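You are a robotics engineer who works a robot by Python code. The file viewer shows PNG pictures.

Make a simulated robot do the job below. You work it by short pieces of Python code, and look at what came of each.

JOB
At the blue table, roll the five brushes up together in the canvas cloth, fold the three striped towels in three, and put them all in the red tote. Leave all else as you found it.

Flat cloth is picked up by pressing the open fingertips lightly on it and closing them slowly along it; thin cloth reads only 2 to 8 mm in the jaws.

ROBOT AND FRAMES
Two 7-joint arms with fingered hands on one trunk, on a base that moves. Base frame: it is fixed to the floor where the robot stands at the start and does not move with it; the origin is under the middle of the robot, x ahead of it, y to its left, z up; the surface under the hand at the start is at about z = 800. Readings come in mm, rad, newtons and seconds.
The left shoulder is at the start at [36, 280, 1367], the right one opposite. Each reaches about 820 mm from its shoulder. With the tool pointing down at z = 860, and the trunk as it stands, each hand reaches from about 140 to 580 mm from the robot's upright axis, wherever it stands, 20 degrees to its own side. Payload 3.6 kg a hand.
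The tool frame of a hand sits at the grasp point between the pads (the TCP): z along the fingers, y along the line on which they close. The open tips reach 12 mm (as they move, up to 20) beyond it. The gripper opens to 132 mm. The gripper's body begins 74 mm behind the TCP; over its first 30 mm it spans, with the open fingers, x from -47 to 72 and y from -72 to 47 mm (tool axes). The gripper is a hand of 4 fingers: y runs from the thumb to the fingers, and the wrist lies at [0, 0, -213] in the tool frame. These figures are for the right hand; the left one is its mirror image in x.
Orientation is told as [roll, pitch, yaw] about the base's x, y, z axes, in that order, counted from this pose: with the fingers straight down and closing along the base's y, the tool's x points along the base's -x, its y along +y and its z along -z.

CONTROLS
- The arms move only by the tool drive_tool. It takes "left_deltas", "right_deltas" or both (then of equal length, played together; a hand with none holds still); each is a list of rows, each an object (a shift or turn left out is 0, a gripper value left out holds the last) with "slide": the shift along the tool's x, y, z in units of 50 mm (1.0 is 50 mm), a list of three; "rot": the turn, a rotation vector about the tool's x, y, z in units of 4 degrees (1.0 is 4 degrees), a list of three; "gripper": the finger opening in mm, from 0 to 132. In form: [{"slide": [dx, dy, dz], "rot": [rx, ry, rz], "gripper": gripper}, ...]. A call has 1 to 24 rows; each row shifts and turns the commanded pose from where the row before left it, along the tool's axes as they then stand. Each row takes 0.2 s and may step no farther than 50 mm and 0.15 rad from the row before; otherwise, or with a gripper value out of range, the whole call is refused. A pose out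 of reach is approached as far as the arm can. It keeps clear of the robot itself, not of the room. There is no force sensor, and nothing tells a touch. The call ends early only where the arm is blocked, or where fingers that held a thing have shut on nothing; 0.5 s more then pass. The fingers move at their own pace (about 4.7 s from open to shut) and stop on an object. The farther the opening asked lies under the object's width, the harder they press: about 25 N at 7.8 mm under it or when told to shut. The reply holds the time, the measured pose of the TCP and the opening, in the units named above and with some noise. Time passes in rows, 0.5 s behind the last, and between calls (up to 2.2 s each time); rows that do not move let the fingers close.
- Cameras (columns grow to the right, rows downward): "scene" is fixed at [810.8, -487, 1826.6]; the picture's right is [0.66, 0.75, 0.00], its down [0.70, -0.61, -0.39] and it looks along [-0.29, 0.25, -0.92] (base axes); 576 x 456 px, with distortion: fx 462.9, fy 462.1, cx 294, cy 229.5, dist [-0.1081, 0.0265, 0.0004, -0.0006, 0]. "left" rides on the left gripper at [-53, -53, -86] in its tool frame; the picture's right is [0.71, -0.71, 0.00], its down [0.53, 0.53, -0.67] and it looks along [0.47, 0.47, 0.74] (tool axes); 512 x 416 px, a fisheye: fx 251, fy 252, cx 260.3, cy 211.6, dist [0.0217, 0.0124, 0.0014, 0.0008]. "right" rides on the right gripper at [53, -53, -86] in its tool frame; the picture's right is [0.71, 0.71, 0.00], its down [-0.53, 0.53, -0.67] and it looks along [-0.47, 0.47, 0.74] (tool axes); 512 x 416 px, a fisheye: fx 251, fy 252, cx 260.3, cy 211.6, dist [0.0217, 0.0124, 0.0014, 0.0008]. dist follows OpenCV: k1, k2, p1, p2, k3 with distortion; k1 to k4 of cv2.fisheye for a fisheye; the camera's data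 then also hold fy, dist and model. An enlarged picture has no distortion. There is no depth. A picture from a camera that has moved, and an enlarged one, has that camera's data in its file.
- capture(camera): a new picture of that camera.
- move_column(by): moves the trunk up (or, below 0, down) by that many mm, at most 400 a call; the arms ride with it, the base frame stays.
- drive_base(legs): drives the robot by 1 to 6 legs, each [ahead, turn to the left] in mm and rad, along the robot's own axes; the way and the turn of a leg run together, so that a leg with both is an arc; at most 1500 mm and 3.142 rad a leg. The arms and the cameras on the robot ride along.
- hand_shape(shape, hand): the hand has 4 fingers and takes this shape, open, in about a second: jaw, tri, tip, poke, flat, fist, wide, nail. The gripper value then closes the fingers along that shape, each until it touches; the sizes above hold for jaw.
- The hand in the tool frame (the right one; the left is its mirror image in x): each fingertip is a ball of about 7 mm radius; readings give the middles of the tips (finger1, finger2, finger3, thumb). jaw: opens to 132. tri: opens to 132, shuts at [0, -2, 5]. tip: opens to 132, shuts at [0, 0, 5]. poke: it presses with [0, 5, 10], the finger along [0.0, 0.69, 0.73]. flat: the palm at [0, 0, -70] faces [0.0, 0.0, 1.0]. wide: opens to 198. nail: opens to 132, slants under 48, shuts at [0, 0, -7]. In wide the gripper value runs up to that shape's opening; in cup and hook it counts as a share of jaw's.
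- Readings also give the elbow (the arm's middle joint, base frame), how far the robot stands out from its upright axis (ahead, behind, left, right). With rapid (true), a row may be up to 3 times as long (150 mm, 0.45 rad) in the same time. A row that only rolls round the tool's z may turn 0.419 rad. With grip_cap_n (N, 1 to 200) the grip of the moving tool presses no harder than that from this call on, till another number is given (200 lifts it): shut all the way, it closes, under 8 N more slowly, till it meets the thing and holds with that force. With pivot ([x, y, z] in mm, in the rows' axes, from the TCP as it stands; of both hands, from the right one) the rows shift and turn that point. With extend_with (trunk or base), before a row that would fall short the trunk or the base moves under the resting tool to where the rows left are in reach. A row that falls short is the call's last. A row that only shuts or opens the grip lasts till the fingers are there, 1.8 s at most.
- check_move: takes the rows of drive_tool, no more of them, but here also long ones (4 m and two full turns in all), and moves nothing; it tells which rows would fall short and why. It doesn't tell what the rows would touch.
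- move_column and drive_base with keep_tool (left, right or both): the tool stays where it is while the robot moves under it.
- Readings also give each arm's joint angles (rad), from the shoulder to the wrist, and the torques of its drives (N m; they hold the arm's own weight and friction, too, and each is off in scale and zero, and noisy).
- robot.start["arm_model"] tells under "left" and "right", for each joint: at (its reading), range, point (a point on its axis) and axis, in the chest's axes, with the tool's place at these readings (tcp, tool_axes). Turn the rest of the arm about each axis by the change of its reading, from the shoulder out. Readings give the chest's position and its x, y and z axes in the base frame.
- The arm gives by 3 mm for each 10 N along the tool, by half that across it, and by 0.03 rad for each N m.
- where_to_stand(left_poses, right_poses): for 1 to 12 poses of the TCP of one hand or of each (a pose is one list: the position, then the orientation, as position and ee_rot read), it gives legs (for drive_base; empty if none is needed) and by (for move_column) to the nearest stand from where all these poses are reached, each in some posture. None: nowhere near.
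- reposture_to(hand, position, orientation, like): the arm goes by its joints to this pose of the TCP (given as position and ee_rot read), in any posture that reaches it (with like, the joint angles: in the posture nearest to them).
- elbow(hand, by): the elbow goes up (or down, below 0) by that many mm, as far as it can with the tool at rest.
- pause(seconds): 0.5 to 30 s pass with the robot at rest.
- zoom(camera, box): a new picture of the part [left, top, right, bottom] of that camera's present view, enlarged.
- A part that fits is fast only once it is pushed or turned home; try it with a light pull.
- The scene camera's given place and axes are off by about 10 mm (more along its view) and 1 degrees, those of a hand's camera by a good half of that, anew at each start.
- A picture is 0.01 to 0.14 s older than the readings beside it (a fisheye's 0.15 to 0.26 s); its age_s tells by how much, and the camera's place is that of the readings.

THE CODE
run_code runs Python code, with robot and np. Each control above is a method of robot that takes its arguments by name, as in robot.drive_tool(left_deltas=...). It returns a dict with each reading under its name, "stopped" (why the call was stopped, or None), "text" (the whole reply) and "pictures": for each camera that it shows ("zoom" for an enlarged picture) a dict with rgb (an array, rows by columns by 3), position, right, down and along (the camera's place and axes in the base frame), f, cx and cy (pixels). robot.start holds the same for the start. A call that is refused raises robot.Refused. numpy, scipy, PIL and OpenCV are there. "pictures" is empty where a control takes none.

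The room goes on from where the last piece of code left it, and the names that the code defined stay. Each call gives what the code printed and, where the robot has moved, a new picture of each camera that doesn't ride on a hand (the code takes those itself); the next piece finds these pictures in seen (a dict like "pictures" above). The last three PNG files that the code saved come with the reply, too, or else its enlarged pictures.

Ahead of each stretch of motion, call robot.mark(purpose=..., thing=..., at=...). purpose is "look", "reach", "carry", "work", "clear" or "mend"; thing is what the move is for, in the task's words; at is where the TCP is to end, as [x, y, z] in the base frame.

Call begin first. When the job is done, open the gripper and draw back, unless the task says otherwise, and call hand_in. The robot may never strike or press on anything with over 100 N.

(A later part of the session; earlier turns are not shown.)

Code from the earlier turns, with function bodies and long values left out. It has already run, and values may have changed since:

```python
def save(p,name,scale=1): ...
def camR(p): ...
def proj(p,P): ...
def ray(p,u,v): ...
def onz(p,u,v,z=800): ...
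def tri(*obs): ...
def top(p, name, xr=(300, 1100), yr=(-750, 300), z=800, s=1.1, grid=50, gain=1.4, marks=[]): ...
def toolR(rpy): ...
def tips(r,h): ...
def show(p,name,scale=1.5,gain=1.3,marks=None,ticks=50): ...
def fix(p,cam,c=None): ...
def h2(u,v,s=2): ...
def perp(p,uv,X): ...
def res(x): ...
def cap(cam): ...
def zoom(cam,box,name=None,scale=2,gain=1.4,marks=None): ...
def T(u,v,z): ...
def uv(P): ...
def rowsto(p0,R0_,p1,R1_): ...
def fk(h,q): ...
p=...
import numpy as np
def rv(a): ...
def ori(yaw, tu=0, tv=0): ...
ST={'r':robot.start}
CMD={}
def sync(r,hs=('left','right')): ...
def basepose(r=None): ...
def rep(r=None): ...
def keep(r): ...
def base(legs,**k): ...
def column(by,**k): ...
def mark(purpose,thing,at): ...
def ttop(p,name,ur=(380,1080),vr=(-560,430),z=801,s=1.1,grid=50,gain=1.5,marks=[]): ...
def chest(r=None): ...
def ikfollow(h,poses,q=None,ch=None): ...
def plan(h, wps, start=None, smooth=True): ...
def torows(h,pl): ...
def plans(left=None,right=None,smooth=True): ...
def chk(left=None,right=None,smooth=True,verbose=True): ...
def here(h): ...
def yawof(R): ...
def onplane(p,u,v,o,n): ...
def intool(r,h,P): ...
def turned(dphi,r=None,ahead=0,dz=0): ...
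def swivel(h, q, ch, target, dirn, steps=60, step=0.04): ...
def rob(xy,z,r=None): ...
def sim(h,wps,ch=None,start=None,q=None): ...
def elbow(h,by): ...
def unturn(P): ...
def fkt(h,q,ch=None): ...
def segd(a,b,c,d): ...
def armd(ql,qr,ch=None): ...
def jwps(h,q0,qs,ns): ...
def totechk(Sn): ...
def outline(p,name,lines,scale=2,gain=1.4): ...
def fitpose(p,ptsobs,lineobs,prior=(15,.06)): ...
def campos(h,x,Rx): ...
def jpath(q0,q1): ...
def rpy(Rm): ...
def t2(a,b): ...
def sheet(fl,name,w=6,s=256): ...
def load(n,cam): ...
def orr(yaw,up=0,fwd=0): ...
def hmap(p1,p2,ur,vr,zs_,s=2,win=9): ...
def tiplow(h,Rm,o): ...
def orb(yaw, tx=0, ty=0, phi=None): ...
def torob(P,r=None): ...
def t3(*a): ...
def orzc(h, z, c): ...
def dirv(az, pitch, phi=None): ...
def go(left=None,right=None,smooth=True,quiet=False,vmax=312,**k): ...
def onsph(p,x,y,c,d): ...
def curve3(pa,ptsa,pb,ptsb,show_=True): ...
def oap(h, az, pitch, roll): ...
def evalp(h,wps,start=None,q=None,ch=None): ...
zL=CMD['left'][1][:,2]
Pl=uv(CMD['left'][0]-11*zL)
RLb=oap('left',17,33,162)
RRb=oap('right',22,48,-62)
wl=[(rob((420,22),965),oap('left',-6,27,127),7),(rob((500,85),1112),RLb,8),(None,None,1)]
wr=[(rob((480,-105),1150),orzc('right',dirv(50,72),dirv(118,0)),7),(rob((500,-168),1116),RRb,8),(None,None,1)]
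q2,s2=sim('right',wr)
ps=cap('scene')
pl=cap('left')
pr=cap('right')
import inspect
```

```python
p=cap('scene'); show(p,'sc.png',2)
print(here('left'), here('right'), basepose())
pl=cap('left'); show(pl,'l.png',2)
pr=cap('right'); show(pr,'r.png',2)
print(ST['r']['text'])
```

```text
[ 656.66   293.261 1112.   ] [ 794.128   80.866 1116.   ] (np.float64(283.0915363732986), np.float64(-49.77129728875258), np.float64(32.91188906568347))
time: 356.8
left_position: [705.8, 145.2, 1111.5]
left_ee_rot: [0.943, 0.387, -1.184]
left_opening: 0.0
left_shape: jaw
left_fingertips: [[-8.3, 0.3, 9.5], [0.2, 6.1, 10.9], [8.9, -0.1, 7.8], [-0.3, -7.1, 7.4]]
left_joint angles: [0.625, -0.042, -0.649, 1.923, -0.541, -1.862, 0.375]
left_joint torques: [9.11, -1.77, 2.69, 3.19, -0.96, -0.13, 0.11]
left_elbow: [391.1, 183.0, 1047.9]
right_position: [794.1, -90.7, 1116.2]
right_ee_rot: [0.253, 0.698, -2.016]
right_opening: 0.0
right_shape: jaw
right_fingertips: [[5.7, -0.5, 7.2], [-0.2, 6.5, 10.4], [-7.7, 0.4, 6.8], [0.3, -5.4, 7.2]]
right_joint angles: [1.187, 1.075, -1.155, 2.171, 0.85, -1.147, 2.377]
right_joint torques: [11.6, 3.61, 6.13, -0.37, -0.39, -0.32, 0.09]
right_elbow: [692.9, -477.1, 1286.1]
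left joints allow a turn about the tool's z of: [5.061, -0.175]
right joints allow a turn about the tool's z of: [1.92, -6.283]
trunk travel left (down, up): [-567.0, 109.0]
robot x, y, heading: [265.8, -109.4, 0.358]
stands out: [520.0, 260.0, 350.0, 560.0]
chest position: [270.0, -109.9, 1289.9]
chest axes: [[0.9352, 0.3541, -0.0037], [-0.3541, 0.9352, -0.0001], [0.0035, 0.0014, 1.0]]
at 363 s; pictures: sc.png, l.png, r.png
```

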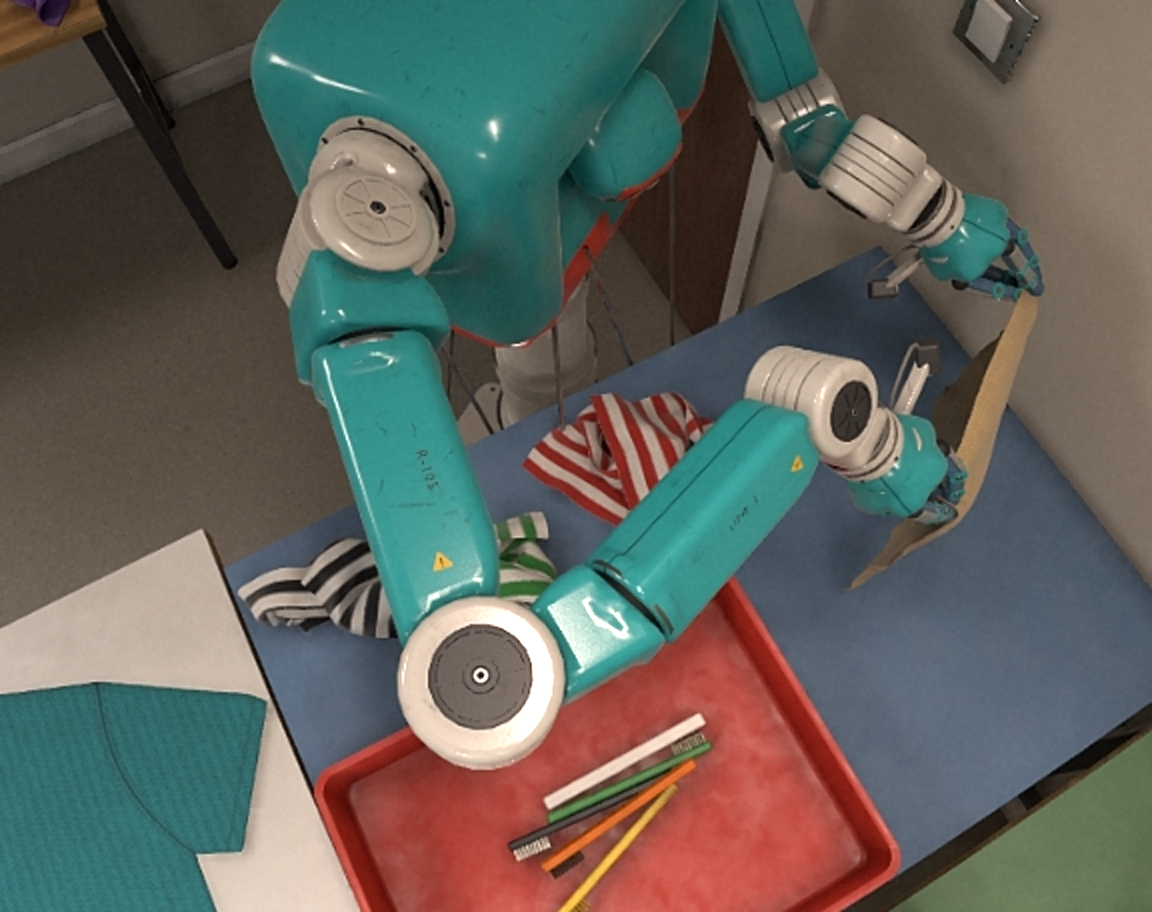

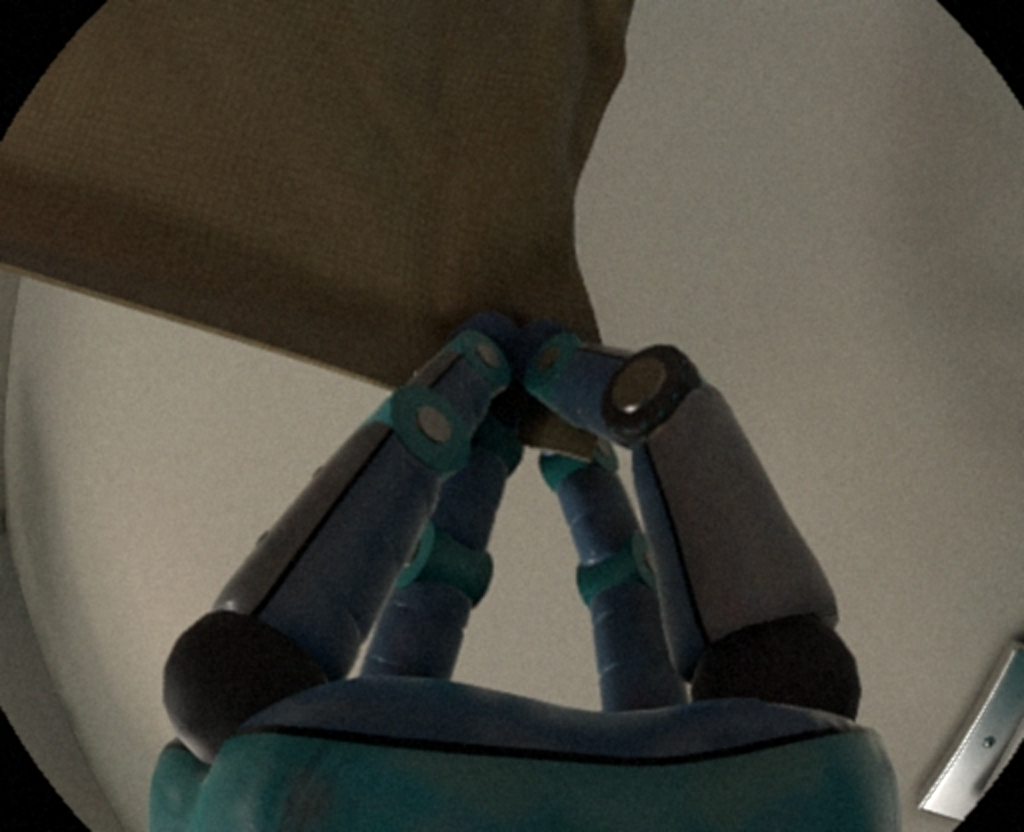

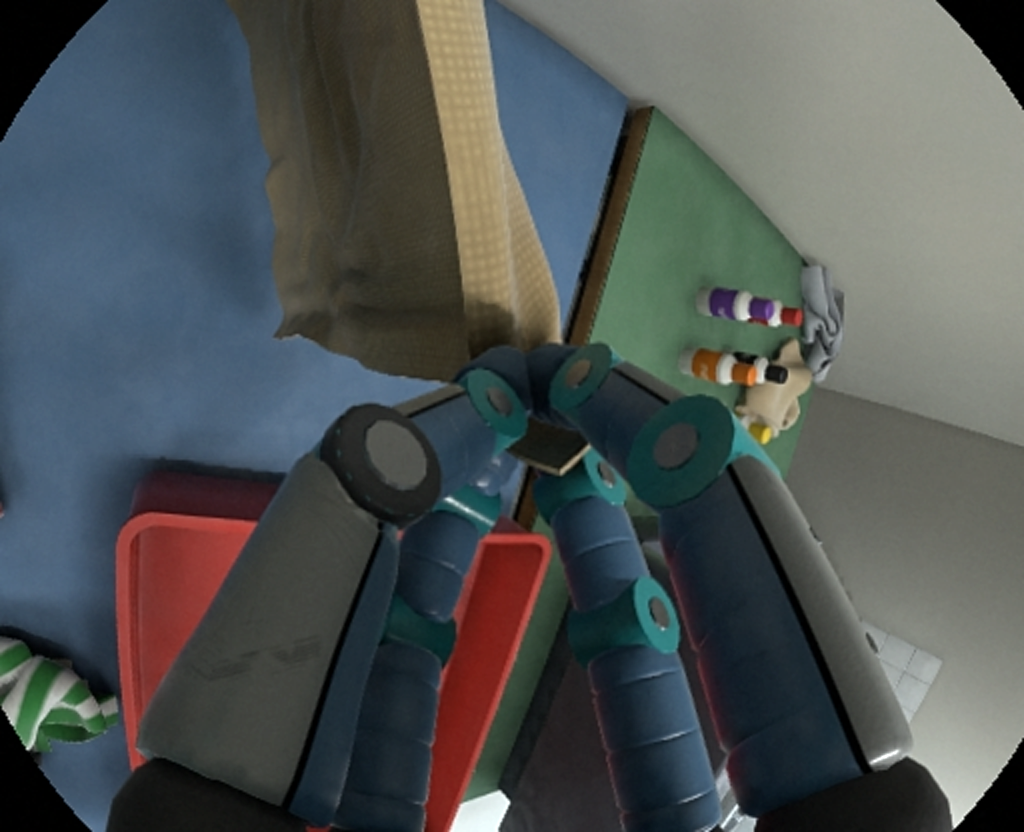

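```python
Lw=[(rob((612,85),1098),oap('left',17,33,162),6),(rob((480,95),948),oap('left',17,42,162),8),(rob((332,105),830),oap('left',17,52,162),9)]
Rw=[(rob((612,-170),1098),oap('right',22,48,-62),6),(rob((480,-161),948),oap('right',22,51,-62),8),(rob((332,-151),830),oap('right',22,54,-62),9)]
for h,w in (('left',Lw),('right',Rw)):
    Q,E,err=evalp(h,w);print(h,err,np.round(E[:,1].max()),np.round(Q[-1],2))
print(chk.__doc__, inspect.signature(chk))
```

```text
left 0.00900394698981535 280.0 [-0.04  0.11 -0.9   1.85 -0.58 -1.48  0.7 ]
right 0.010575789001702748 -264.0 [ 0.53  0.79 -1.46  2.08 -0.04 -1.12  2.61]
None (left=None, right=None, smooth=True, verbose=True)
at 363 s; pictures: none, as the robot has not moved
```

```python
mark('mend','canvas cloth',Lw[-1][0])
r=go(left=Lw,right=Rw)
pl=cap('left'); show(pl,'l.png',2)
pr=cap('right'); show(pr,'r.png',2)
p=cap('scene'); show(p,'sc.png',2)
```

```text
t 367.9 stopped None base [283.2 -49.7  32.9] chest [ 287.  -50. 1290.] out [350.0, 250.0, 360.0, 530.0]
  left [506.1 218.3 829.8] err [ 1.4 -0.5 -0.2] 0.004 open 0.0 elbow [148. 208. 978.] q [-0.04  0.1  -0.9   1.85 -0.58 -1.48  0.7 ]
  right [643.4   5.  830.6] err [-0.4  1.1  0.6] 0.008 open 0.0 elbow [ 691. -348. 1090.] q [ 0.52  0.79 -1.45  2.09 -0.04 -1.12  2.6 ]
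at 369 s; pictures: scene, l.png, r.png, sc.png
```

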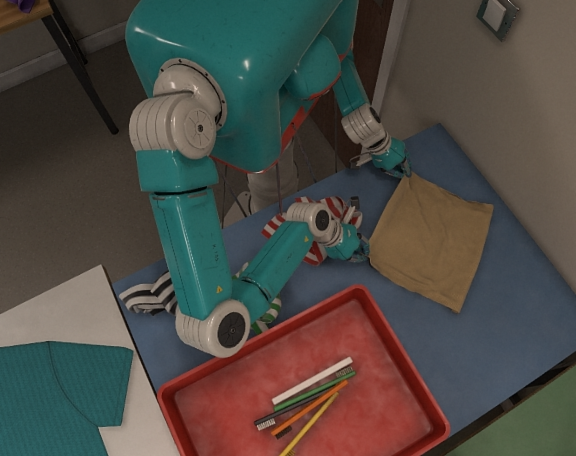

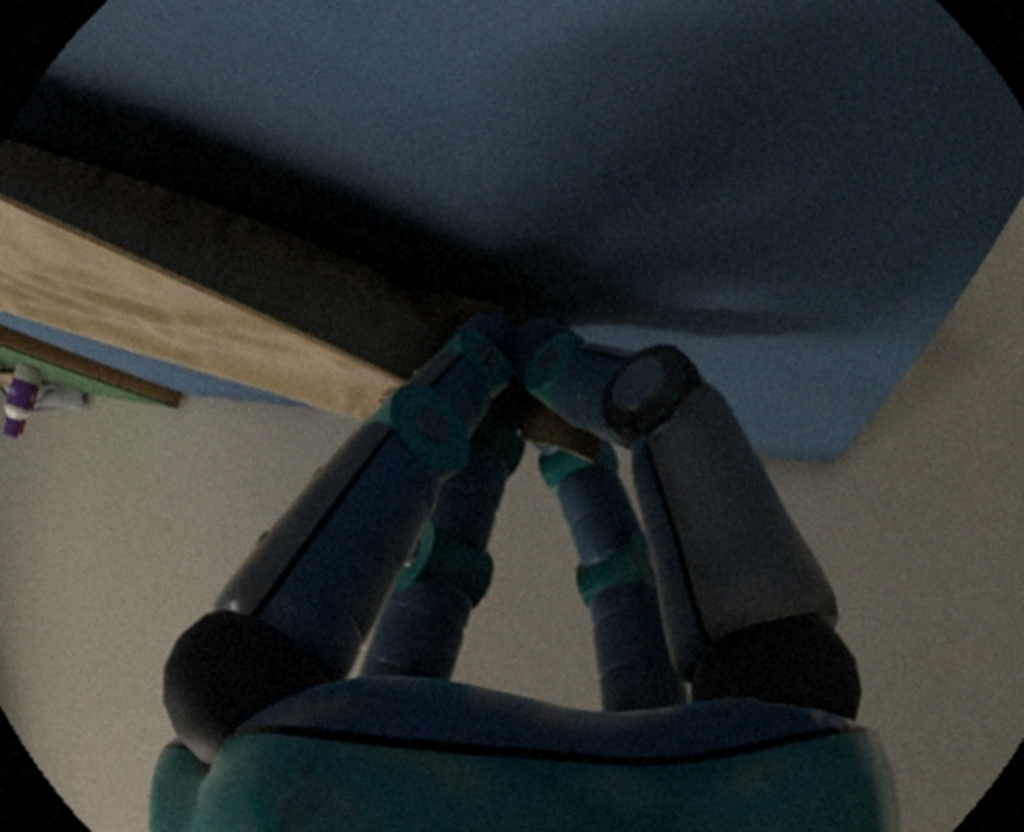

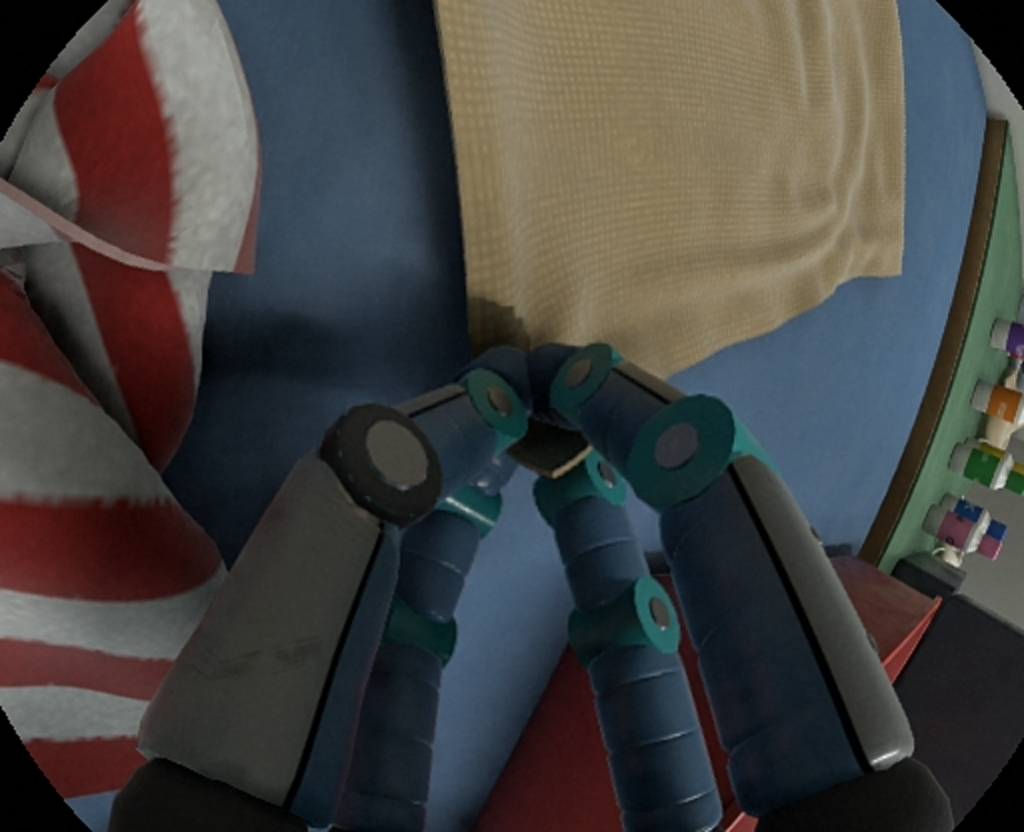

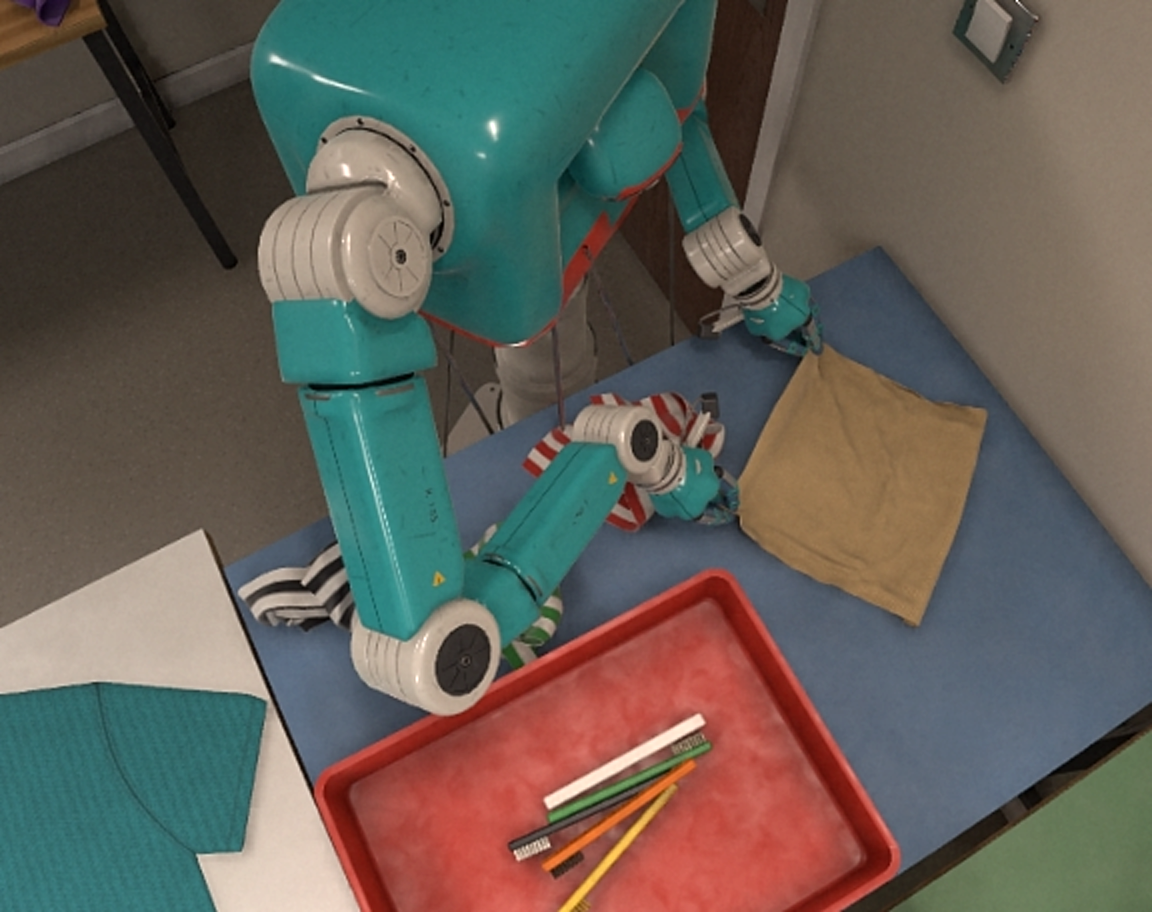

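```python
p=cap('scene')
for nm,(x,y) in dict(farL=(987,408),farR=(918,627),nearR=(742,522),nearL=(826,345)).items():
    P=onz(p,x/2-.25,y/2-.25,803); print(nm,np.round(P),np.round(torob(T(*P)) if abs(P[2]-803)<1 else 0), np.round(torob(P)),np.round(uv(P)))
zb=zoom('scene',[240,340,380,456],'zb.png',2,1.3)
print(zb['rgb'].shape)
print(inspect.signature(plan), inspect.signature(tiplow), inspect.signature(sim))
print([ (j['range']) for j in robot.start['arm_model']['right']['joints']] if 'joints' in robot.start['arm_model']['right'] else robot.start['arm_model']['right'].keys())
print(yawof(toolR(ST['r'],'right')) if True else '')
```

```text
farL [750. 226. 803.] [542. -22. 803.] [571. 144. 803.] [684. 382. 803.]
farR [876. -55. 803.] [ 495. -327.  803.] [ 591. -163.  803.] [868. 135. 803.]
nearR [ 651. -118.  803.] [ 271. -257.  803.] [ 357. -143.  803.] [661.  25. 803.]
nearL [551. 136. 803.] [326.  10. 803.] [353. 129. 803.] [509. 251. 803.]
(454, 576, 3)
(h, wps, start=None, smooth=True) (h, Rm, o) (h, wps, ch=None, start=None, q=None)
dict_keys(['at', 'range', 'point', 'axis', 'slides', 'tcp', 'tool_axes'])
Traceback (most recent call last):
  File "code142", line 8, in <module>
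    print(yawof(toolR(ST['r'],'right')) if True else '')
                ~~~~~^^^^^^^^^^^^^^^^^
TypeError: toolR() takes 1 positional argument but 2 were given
at 372 s; pictures: zb.png
```

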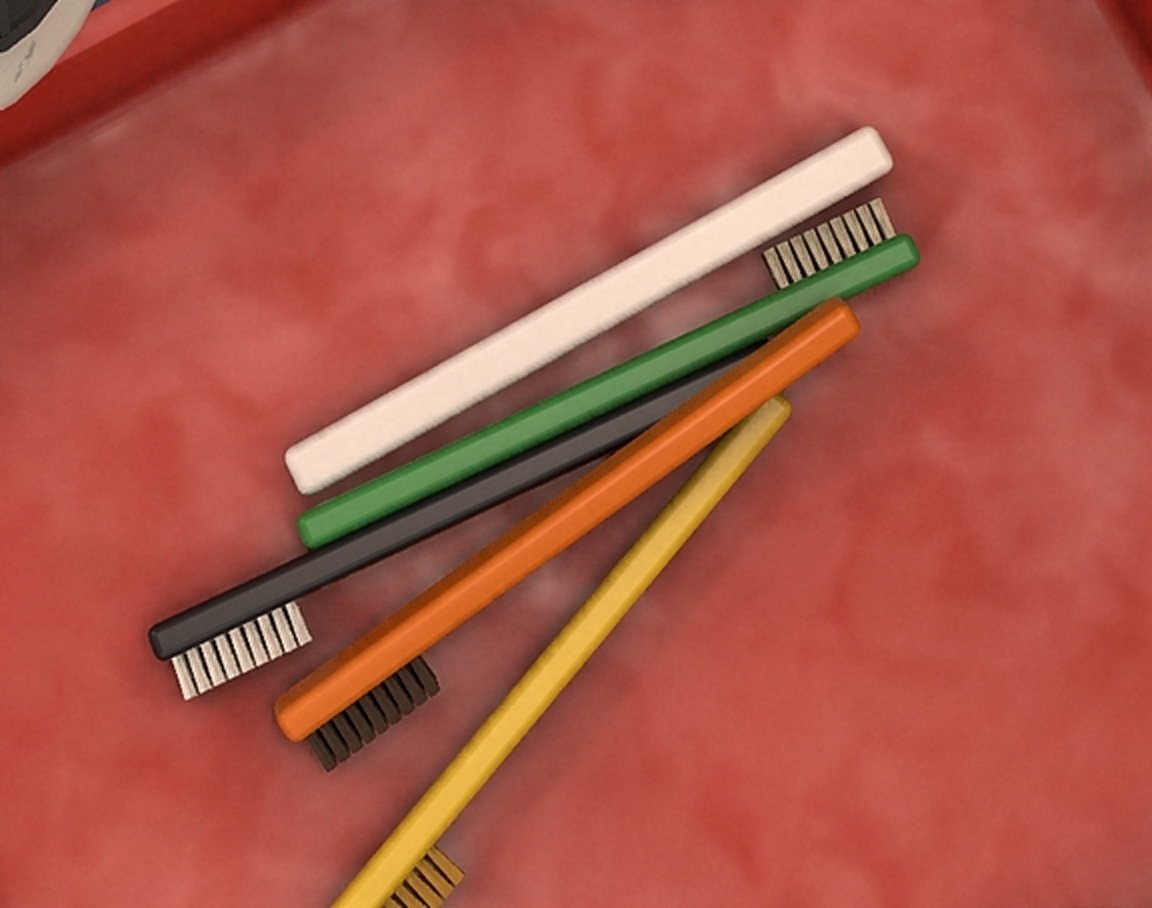

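```python
z1=zoom('scene',[355,160,515,320],'z1.png',2,1.5)
z2=zoom('right',[330,0,512,180],'z2.png',2,1.4)
z3=zoom('scene',[430,190,510,320],'z3.png',2,1.6)
```

```text
at 375 s; pictures: z1.png, z2.png, z3.png
```

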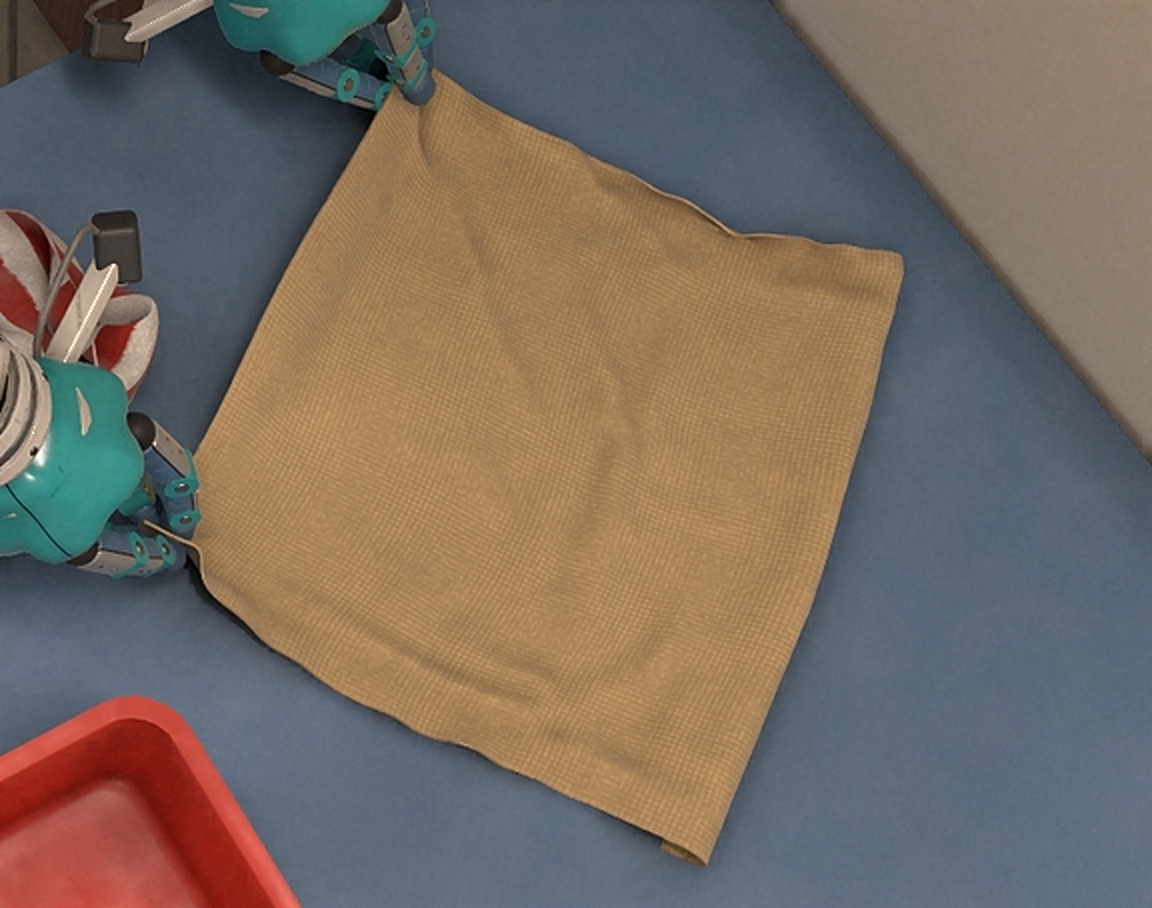

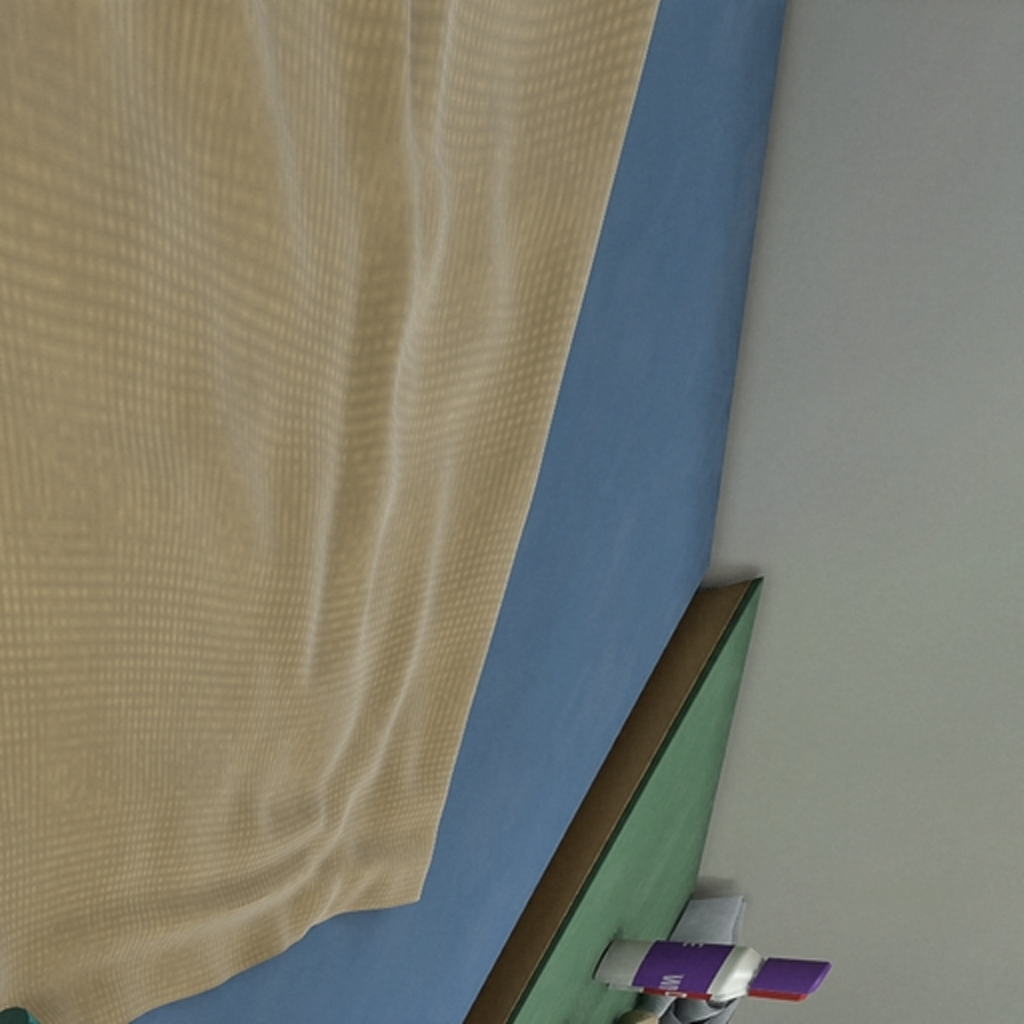

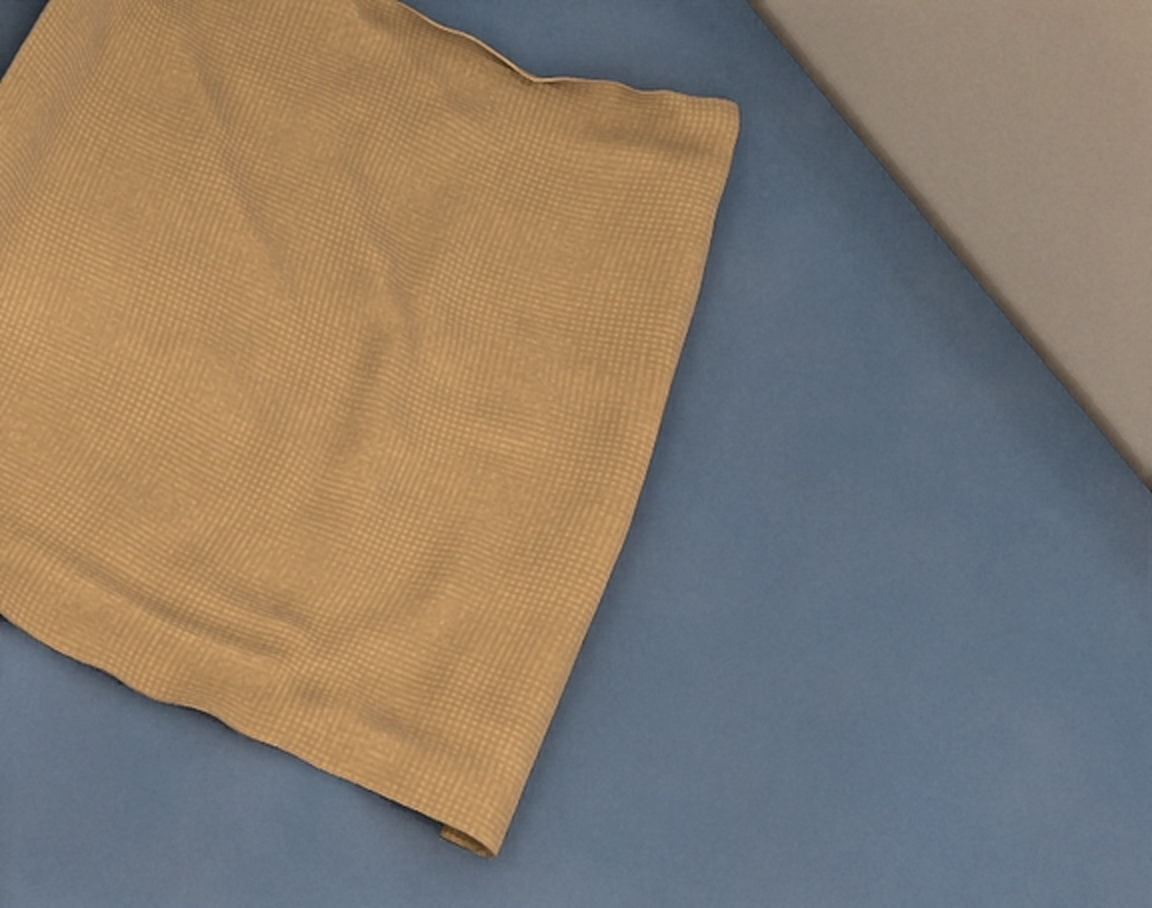

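```python
def px(p,x,y,z,s=2): return onz(p,(x+.5)/s-.5,(y+.5)/s-.5,z)
for x,y in [(385,105),(290,265),(200,445)]:
    print('near edge',np.round(torob(px(z1,x,y,826))))
for nm,a,b,z in [('yellow',(786,403),(358,900),818),('orange',(852,310),(283,728),824),('black',(700,385),(153,642),818),('green',(916,246),(301,531),818),('white',(883,142),(292,474),820)]:
    A=uv(px(zb,*a,z));B=uv(px(zb,*b,z));d=A-B
    print(nm,np.round(A,1),np.round(B,1),np.round(np.linalg.norm(d)),np.round(np.degrees(np.arctan2(d[1],d[0])),1))
print(robot.start['arm_model']['right']['range'])
for yaw in (242.8,62.8,152.8,-27.2):
    w=[(rob((300,-175),890),oap('right',15,62,-62),4),((880,-240,960),ori(yaw),12),((909,-288,875),ori(yaw),4),((909,-288,817),ori(yaw),4)]
    try:
        Q,E,err=evalp('right',w);print(yaw,err,np.round(Q[-1],2),np.round(E[-1]))
    except Exception as e: print(yaw,e)
w=[((909,-288,960),ori(242.8),6),(rob((450,-20),900),ori(78),24),(rob((450,-20),817),ori(78),5)]
```

```text
near edge [337.  89. 826.]
near edge [332.  -5. 826.]
near edge [ 332. -102.  826.]
yellow [ 880.9 -197.3  818. ] [ 933.2 -361.5  818. ] 172.0 107.7
orange [ 868.7 -169.   824. ] [ 886.6 -359.2  824. ] 191.0 95.4
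black [ 865.2 -216.1  818. ] [ 850.5 -380.8  818. ] 165.0 84.9
green [ 862.5 -143.2  818. ] [ 845.  -332.1  818. ] 190.0 84.7
white [ 833.5 -136.7  820. ] [ 830.8 -327.4  820. ] 191.0 89.2
[[-1.15192, 2.96706], [-0.40143, 2.56563], [-2.56563, 2.56563], [0.03491, 2.51327], [-2.86234, 2.86234], [-2.00713, 2.00713], [-3.00197, 3.00197]]
242.8 0.028625586413963237 [ 0.67  1.23 -1.31  1.28  1.53 -0.89  1.24] [ 728. -420. 1213.]
62.8 0.02511948817891107 [ 1.08  1.21 -2.03  1.28  1.94 -0.59 -1.98] [ 761. -375. 1263.]
152.8 0.01570401445297308 [ 0.34  1.08 -0.66  1.27  1.2  -1.18  2.74] [ 689. -434. 1149.]
-27.2 0.016007801560385268 [ 0.88  1.25 -1.67  1.28  1.72 -0.74 -0.34] [ 746. -401. 1240.]
at 375 s; pictures: none, as the robot has not moved
```

```python
Lw=[(rob((292,113),824),None,6)]
Rw=[(rob((294,-143),832),None,6)]
mark('mend','canvas cloth',Lw[-1][0])
r=go(left=Lw,right=Rw)
z1=zoom('scene',[355,160,515,320],'z1.png',2,1.5)
pr=cap('right'); show(pr,'r.png',2)
```

```text
t 377.1 stopped None base [283.1 -49.8  32.9] chest [ 287.  -50. 1289.] out [310.0, 250.0, 370.0, 530.0]
  left [468.  202.8 823.7] err [ 1.  -1.  -0.3] 0.003 open 0.0 elbow [112. 201. 979.] q [-0.14  0.15 -0.96  1.92 -0.64 -1.48  0.73]
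  right [607.5  -8.9 833.1] err [-0.2  1.2  1.1] 0.008 open 0.0 elbow [ 676. -356. 1077.] q [ 0.46  0.77 -1.49  2.16 -0.13 -1.21  2.62]
at 378 s; pictures: scene, z1.png, r.png
```

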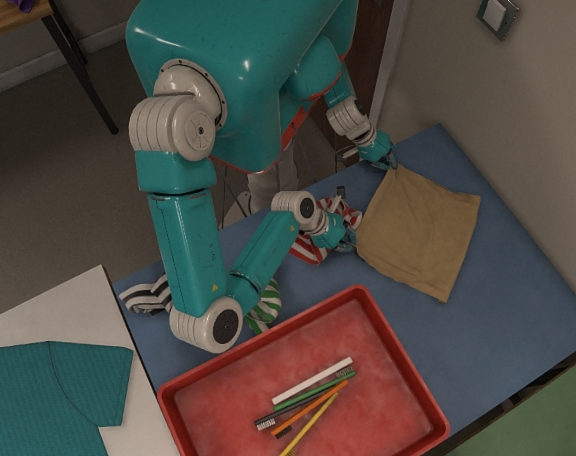

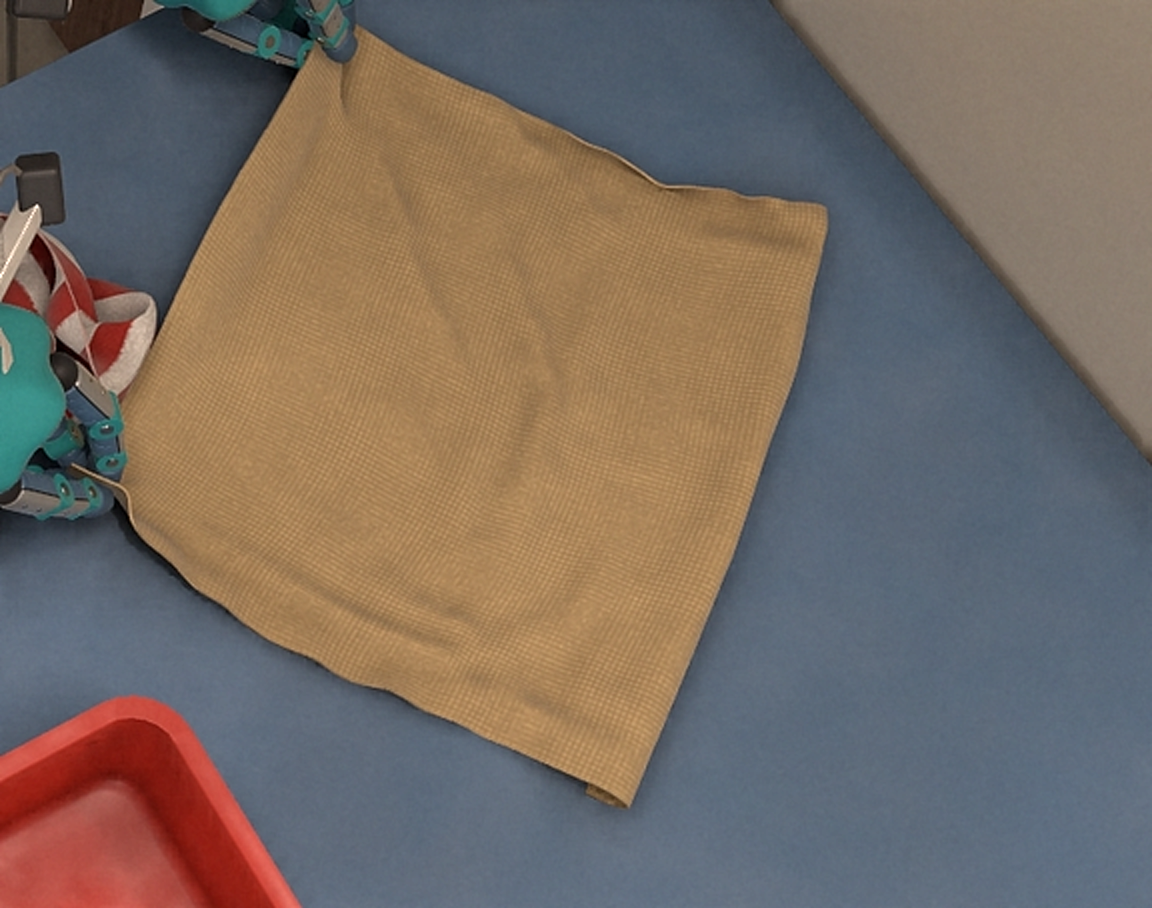

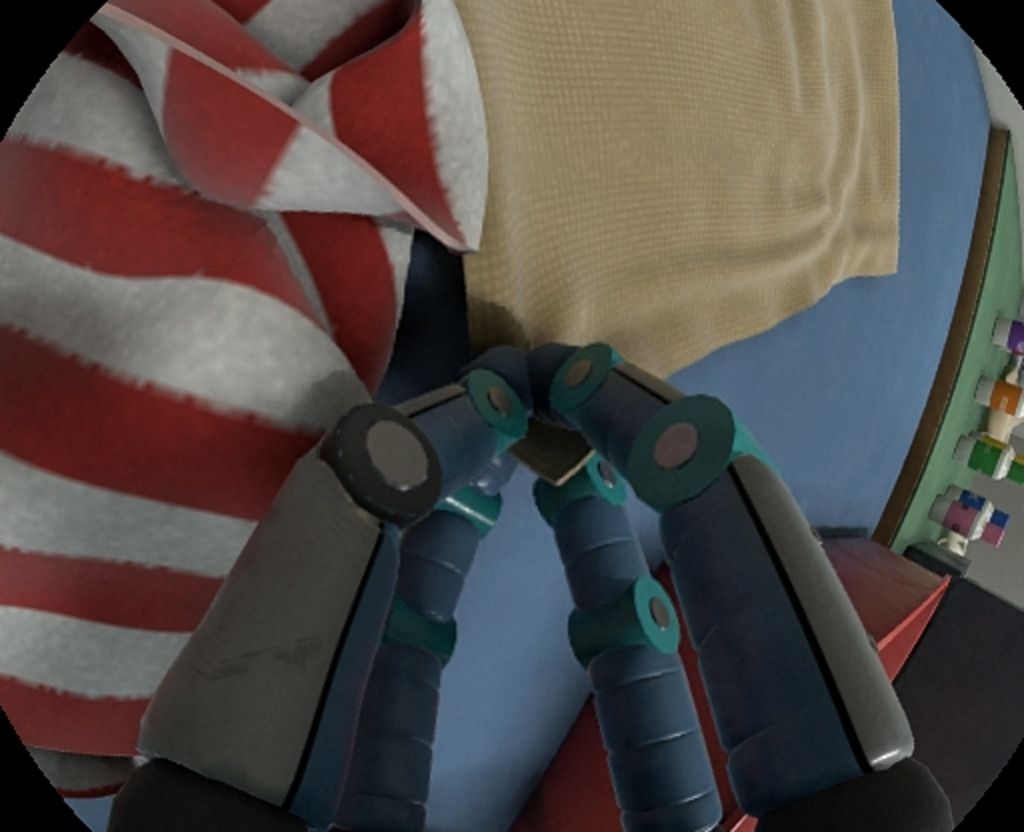

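```python
Lw=[(rob((430,100),975),oap('left',17,43,162),8),(rob((560,82),1118),oap('left',17,33,162),8),(rob((635,72),1128),oap('left',17,33,162),8)]
Rw=[(rob((430,-156),975),oap('right',22,51,-62),8),(rob((560,-174),1118),oap('right',22,48,-62),8),(rob((635,-184),1128),oap('right',22,48,-62),8)]
for h,w in (('left',Lw),('right',Rw)):
    Q,E,err=evalp(h,w);print(h,err,np.round(E[:,1].max()),np.round(Q[-1],2))
mark('mend','canvas cloth',Lw[-1][0])
r=go(left=Lw,right=Rw)
z1=zoom('scene',[400,130,576,330],'z1.png',2,1.5)
pr=cap('right'); show(pr,'r.png',2)
pl=cap('left'); show(pl,'l.png',2)
```

```text
left 0.0031033841682140094 267.0 [ 0.91 -0.1  -0.39  1.37 -0.45 -1.54  0.38]
right 0.004573049554738314 -261.0 [ 1.24  0.9  -1.1   1.59  1.06 -1.    1.93]
t 383.4 stopped None base [283.1 -49.8  32.9] chest [ 288.  -49. 1290.] out [650.0, 250.0, 360.0, 520.0]
  left [ 778.9  355.3 1127.4] err [ 1.8 -0.4 -0.6] 0.007 open 0.0 elbow [ 410.  265. 1114.] q [ 0.92 -0.11 -0.39  1.37 -0.44 -1.54  0.38]
  right [ 916.   142.6 1127.1] err [-0.1  1.8 -0.9] 0.012 open 0.0 elbow [ 784. -260. 1279.] q [ 1.25  0.9  -1.1   1.58  1.08 -0.99  1.92]
at 385 s; pictures: scene, z1.png, r.png, l.png
```

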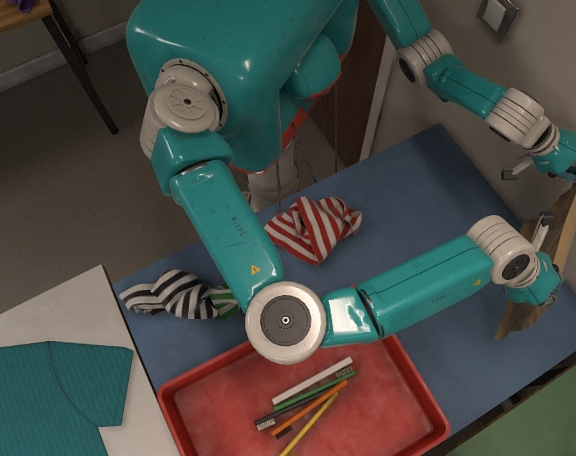

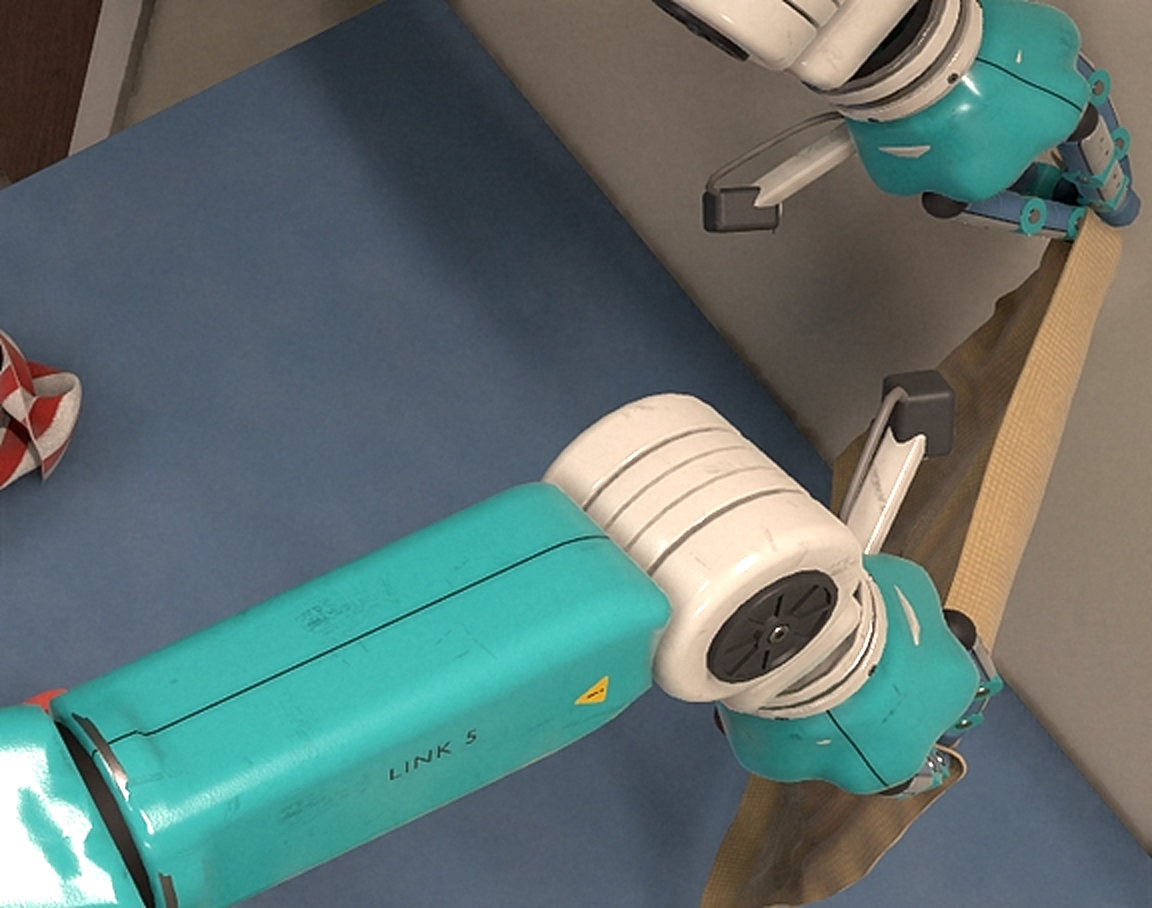

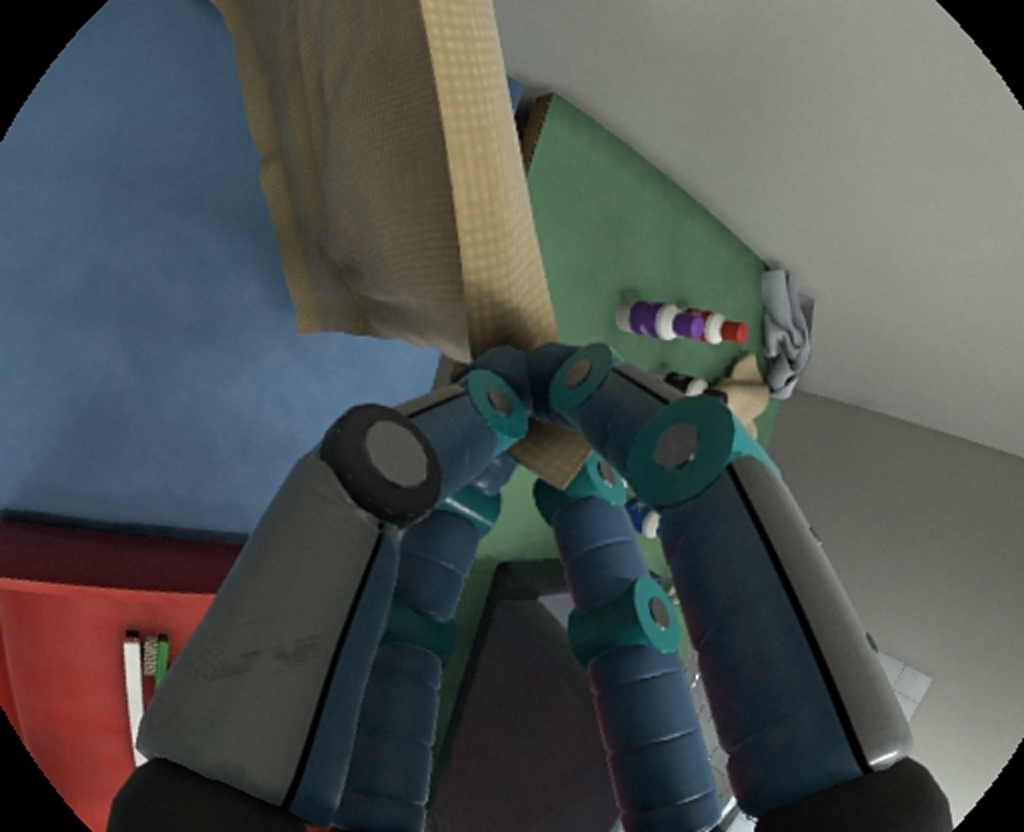

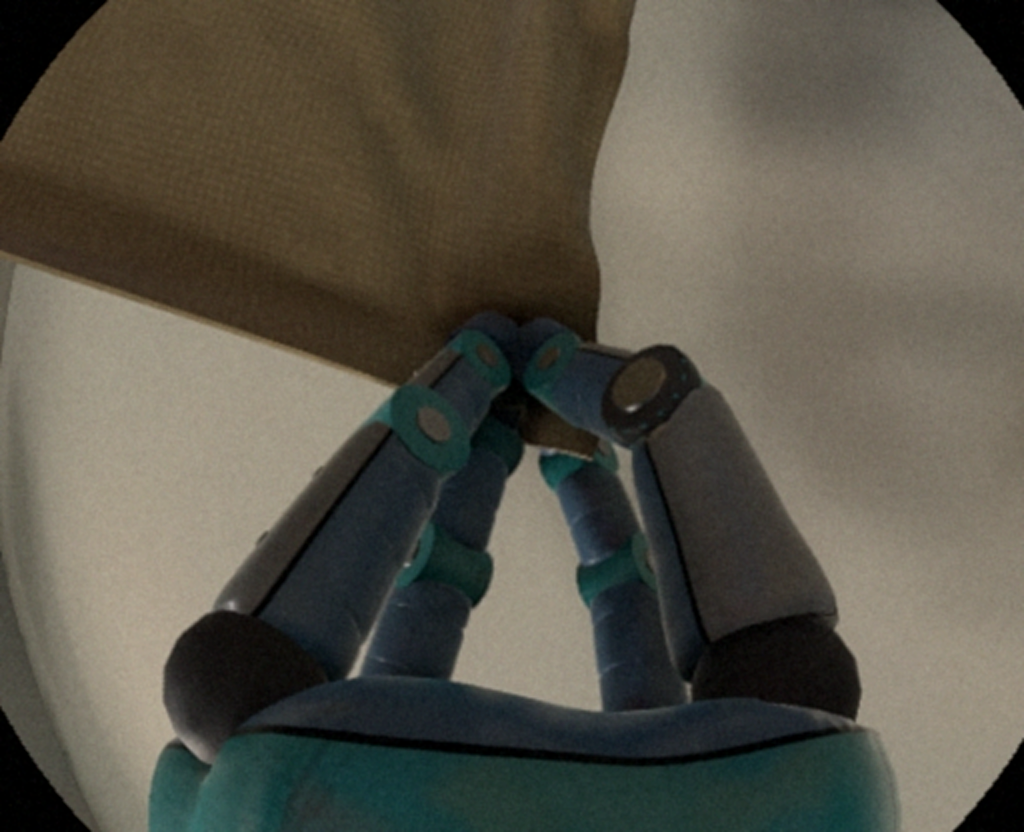

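```python
a=zoom('right',[100,40,260,200],'z1.png',2,1.5)
b=zoom('scene',[470,260,576,360],'z2.png',2,1.6)
c=zoom('right',[100,40,260,200],'z3.png',2,1.5)
```

```text
at 388 s; pictures: z1.png, z2.png, z3.png
```

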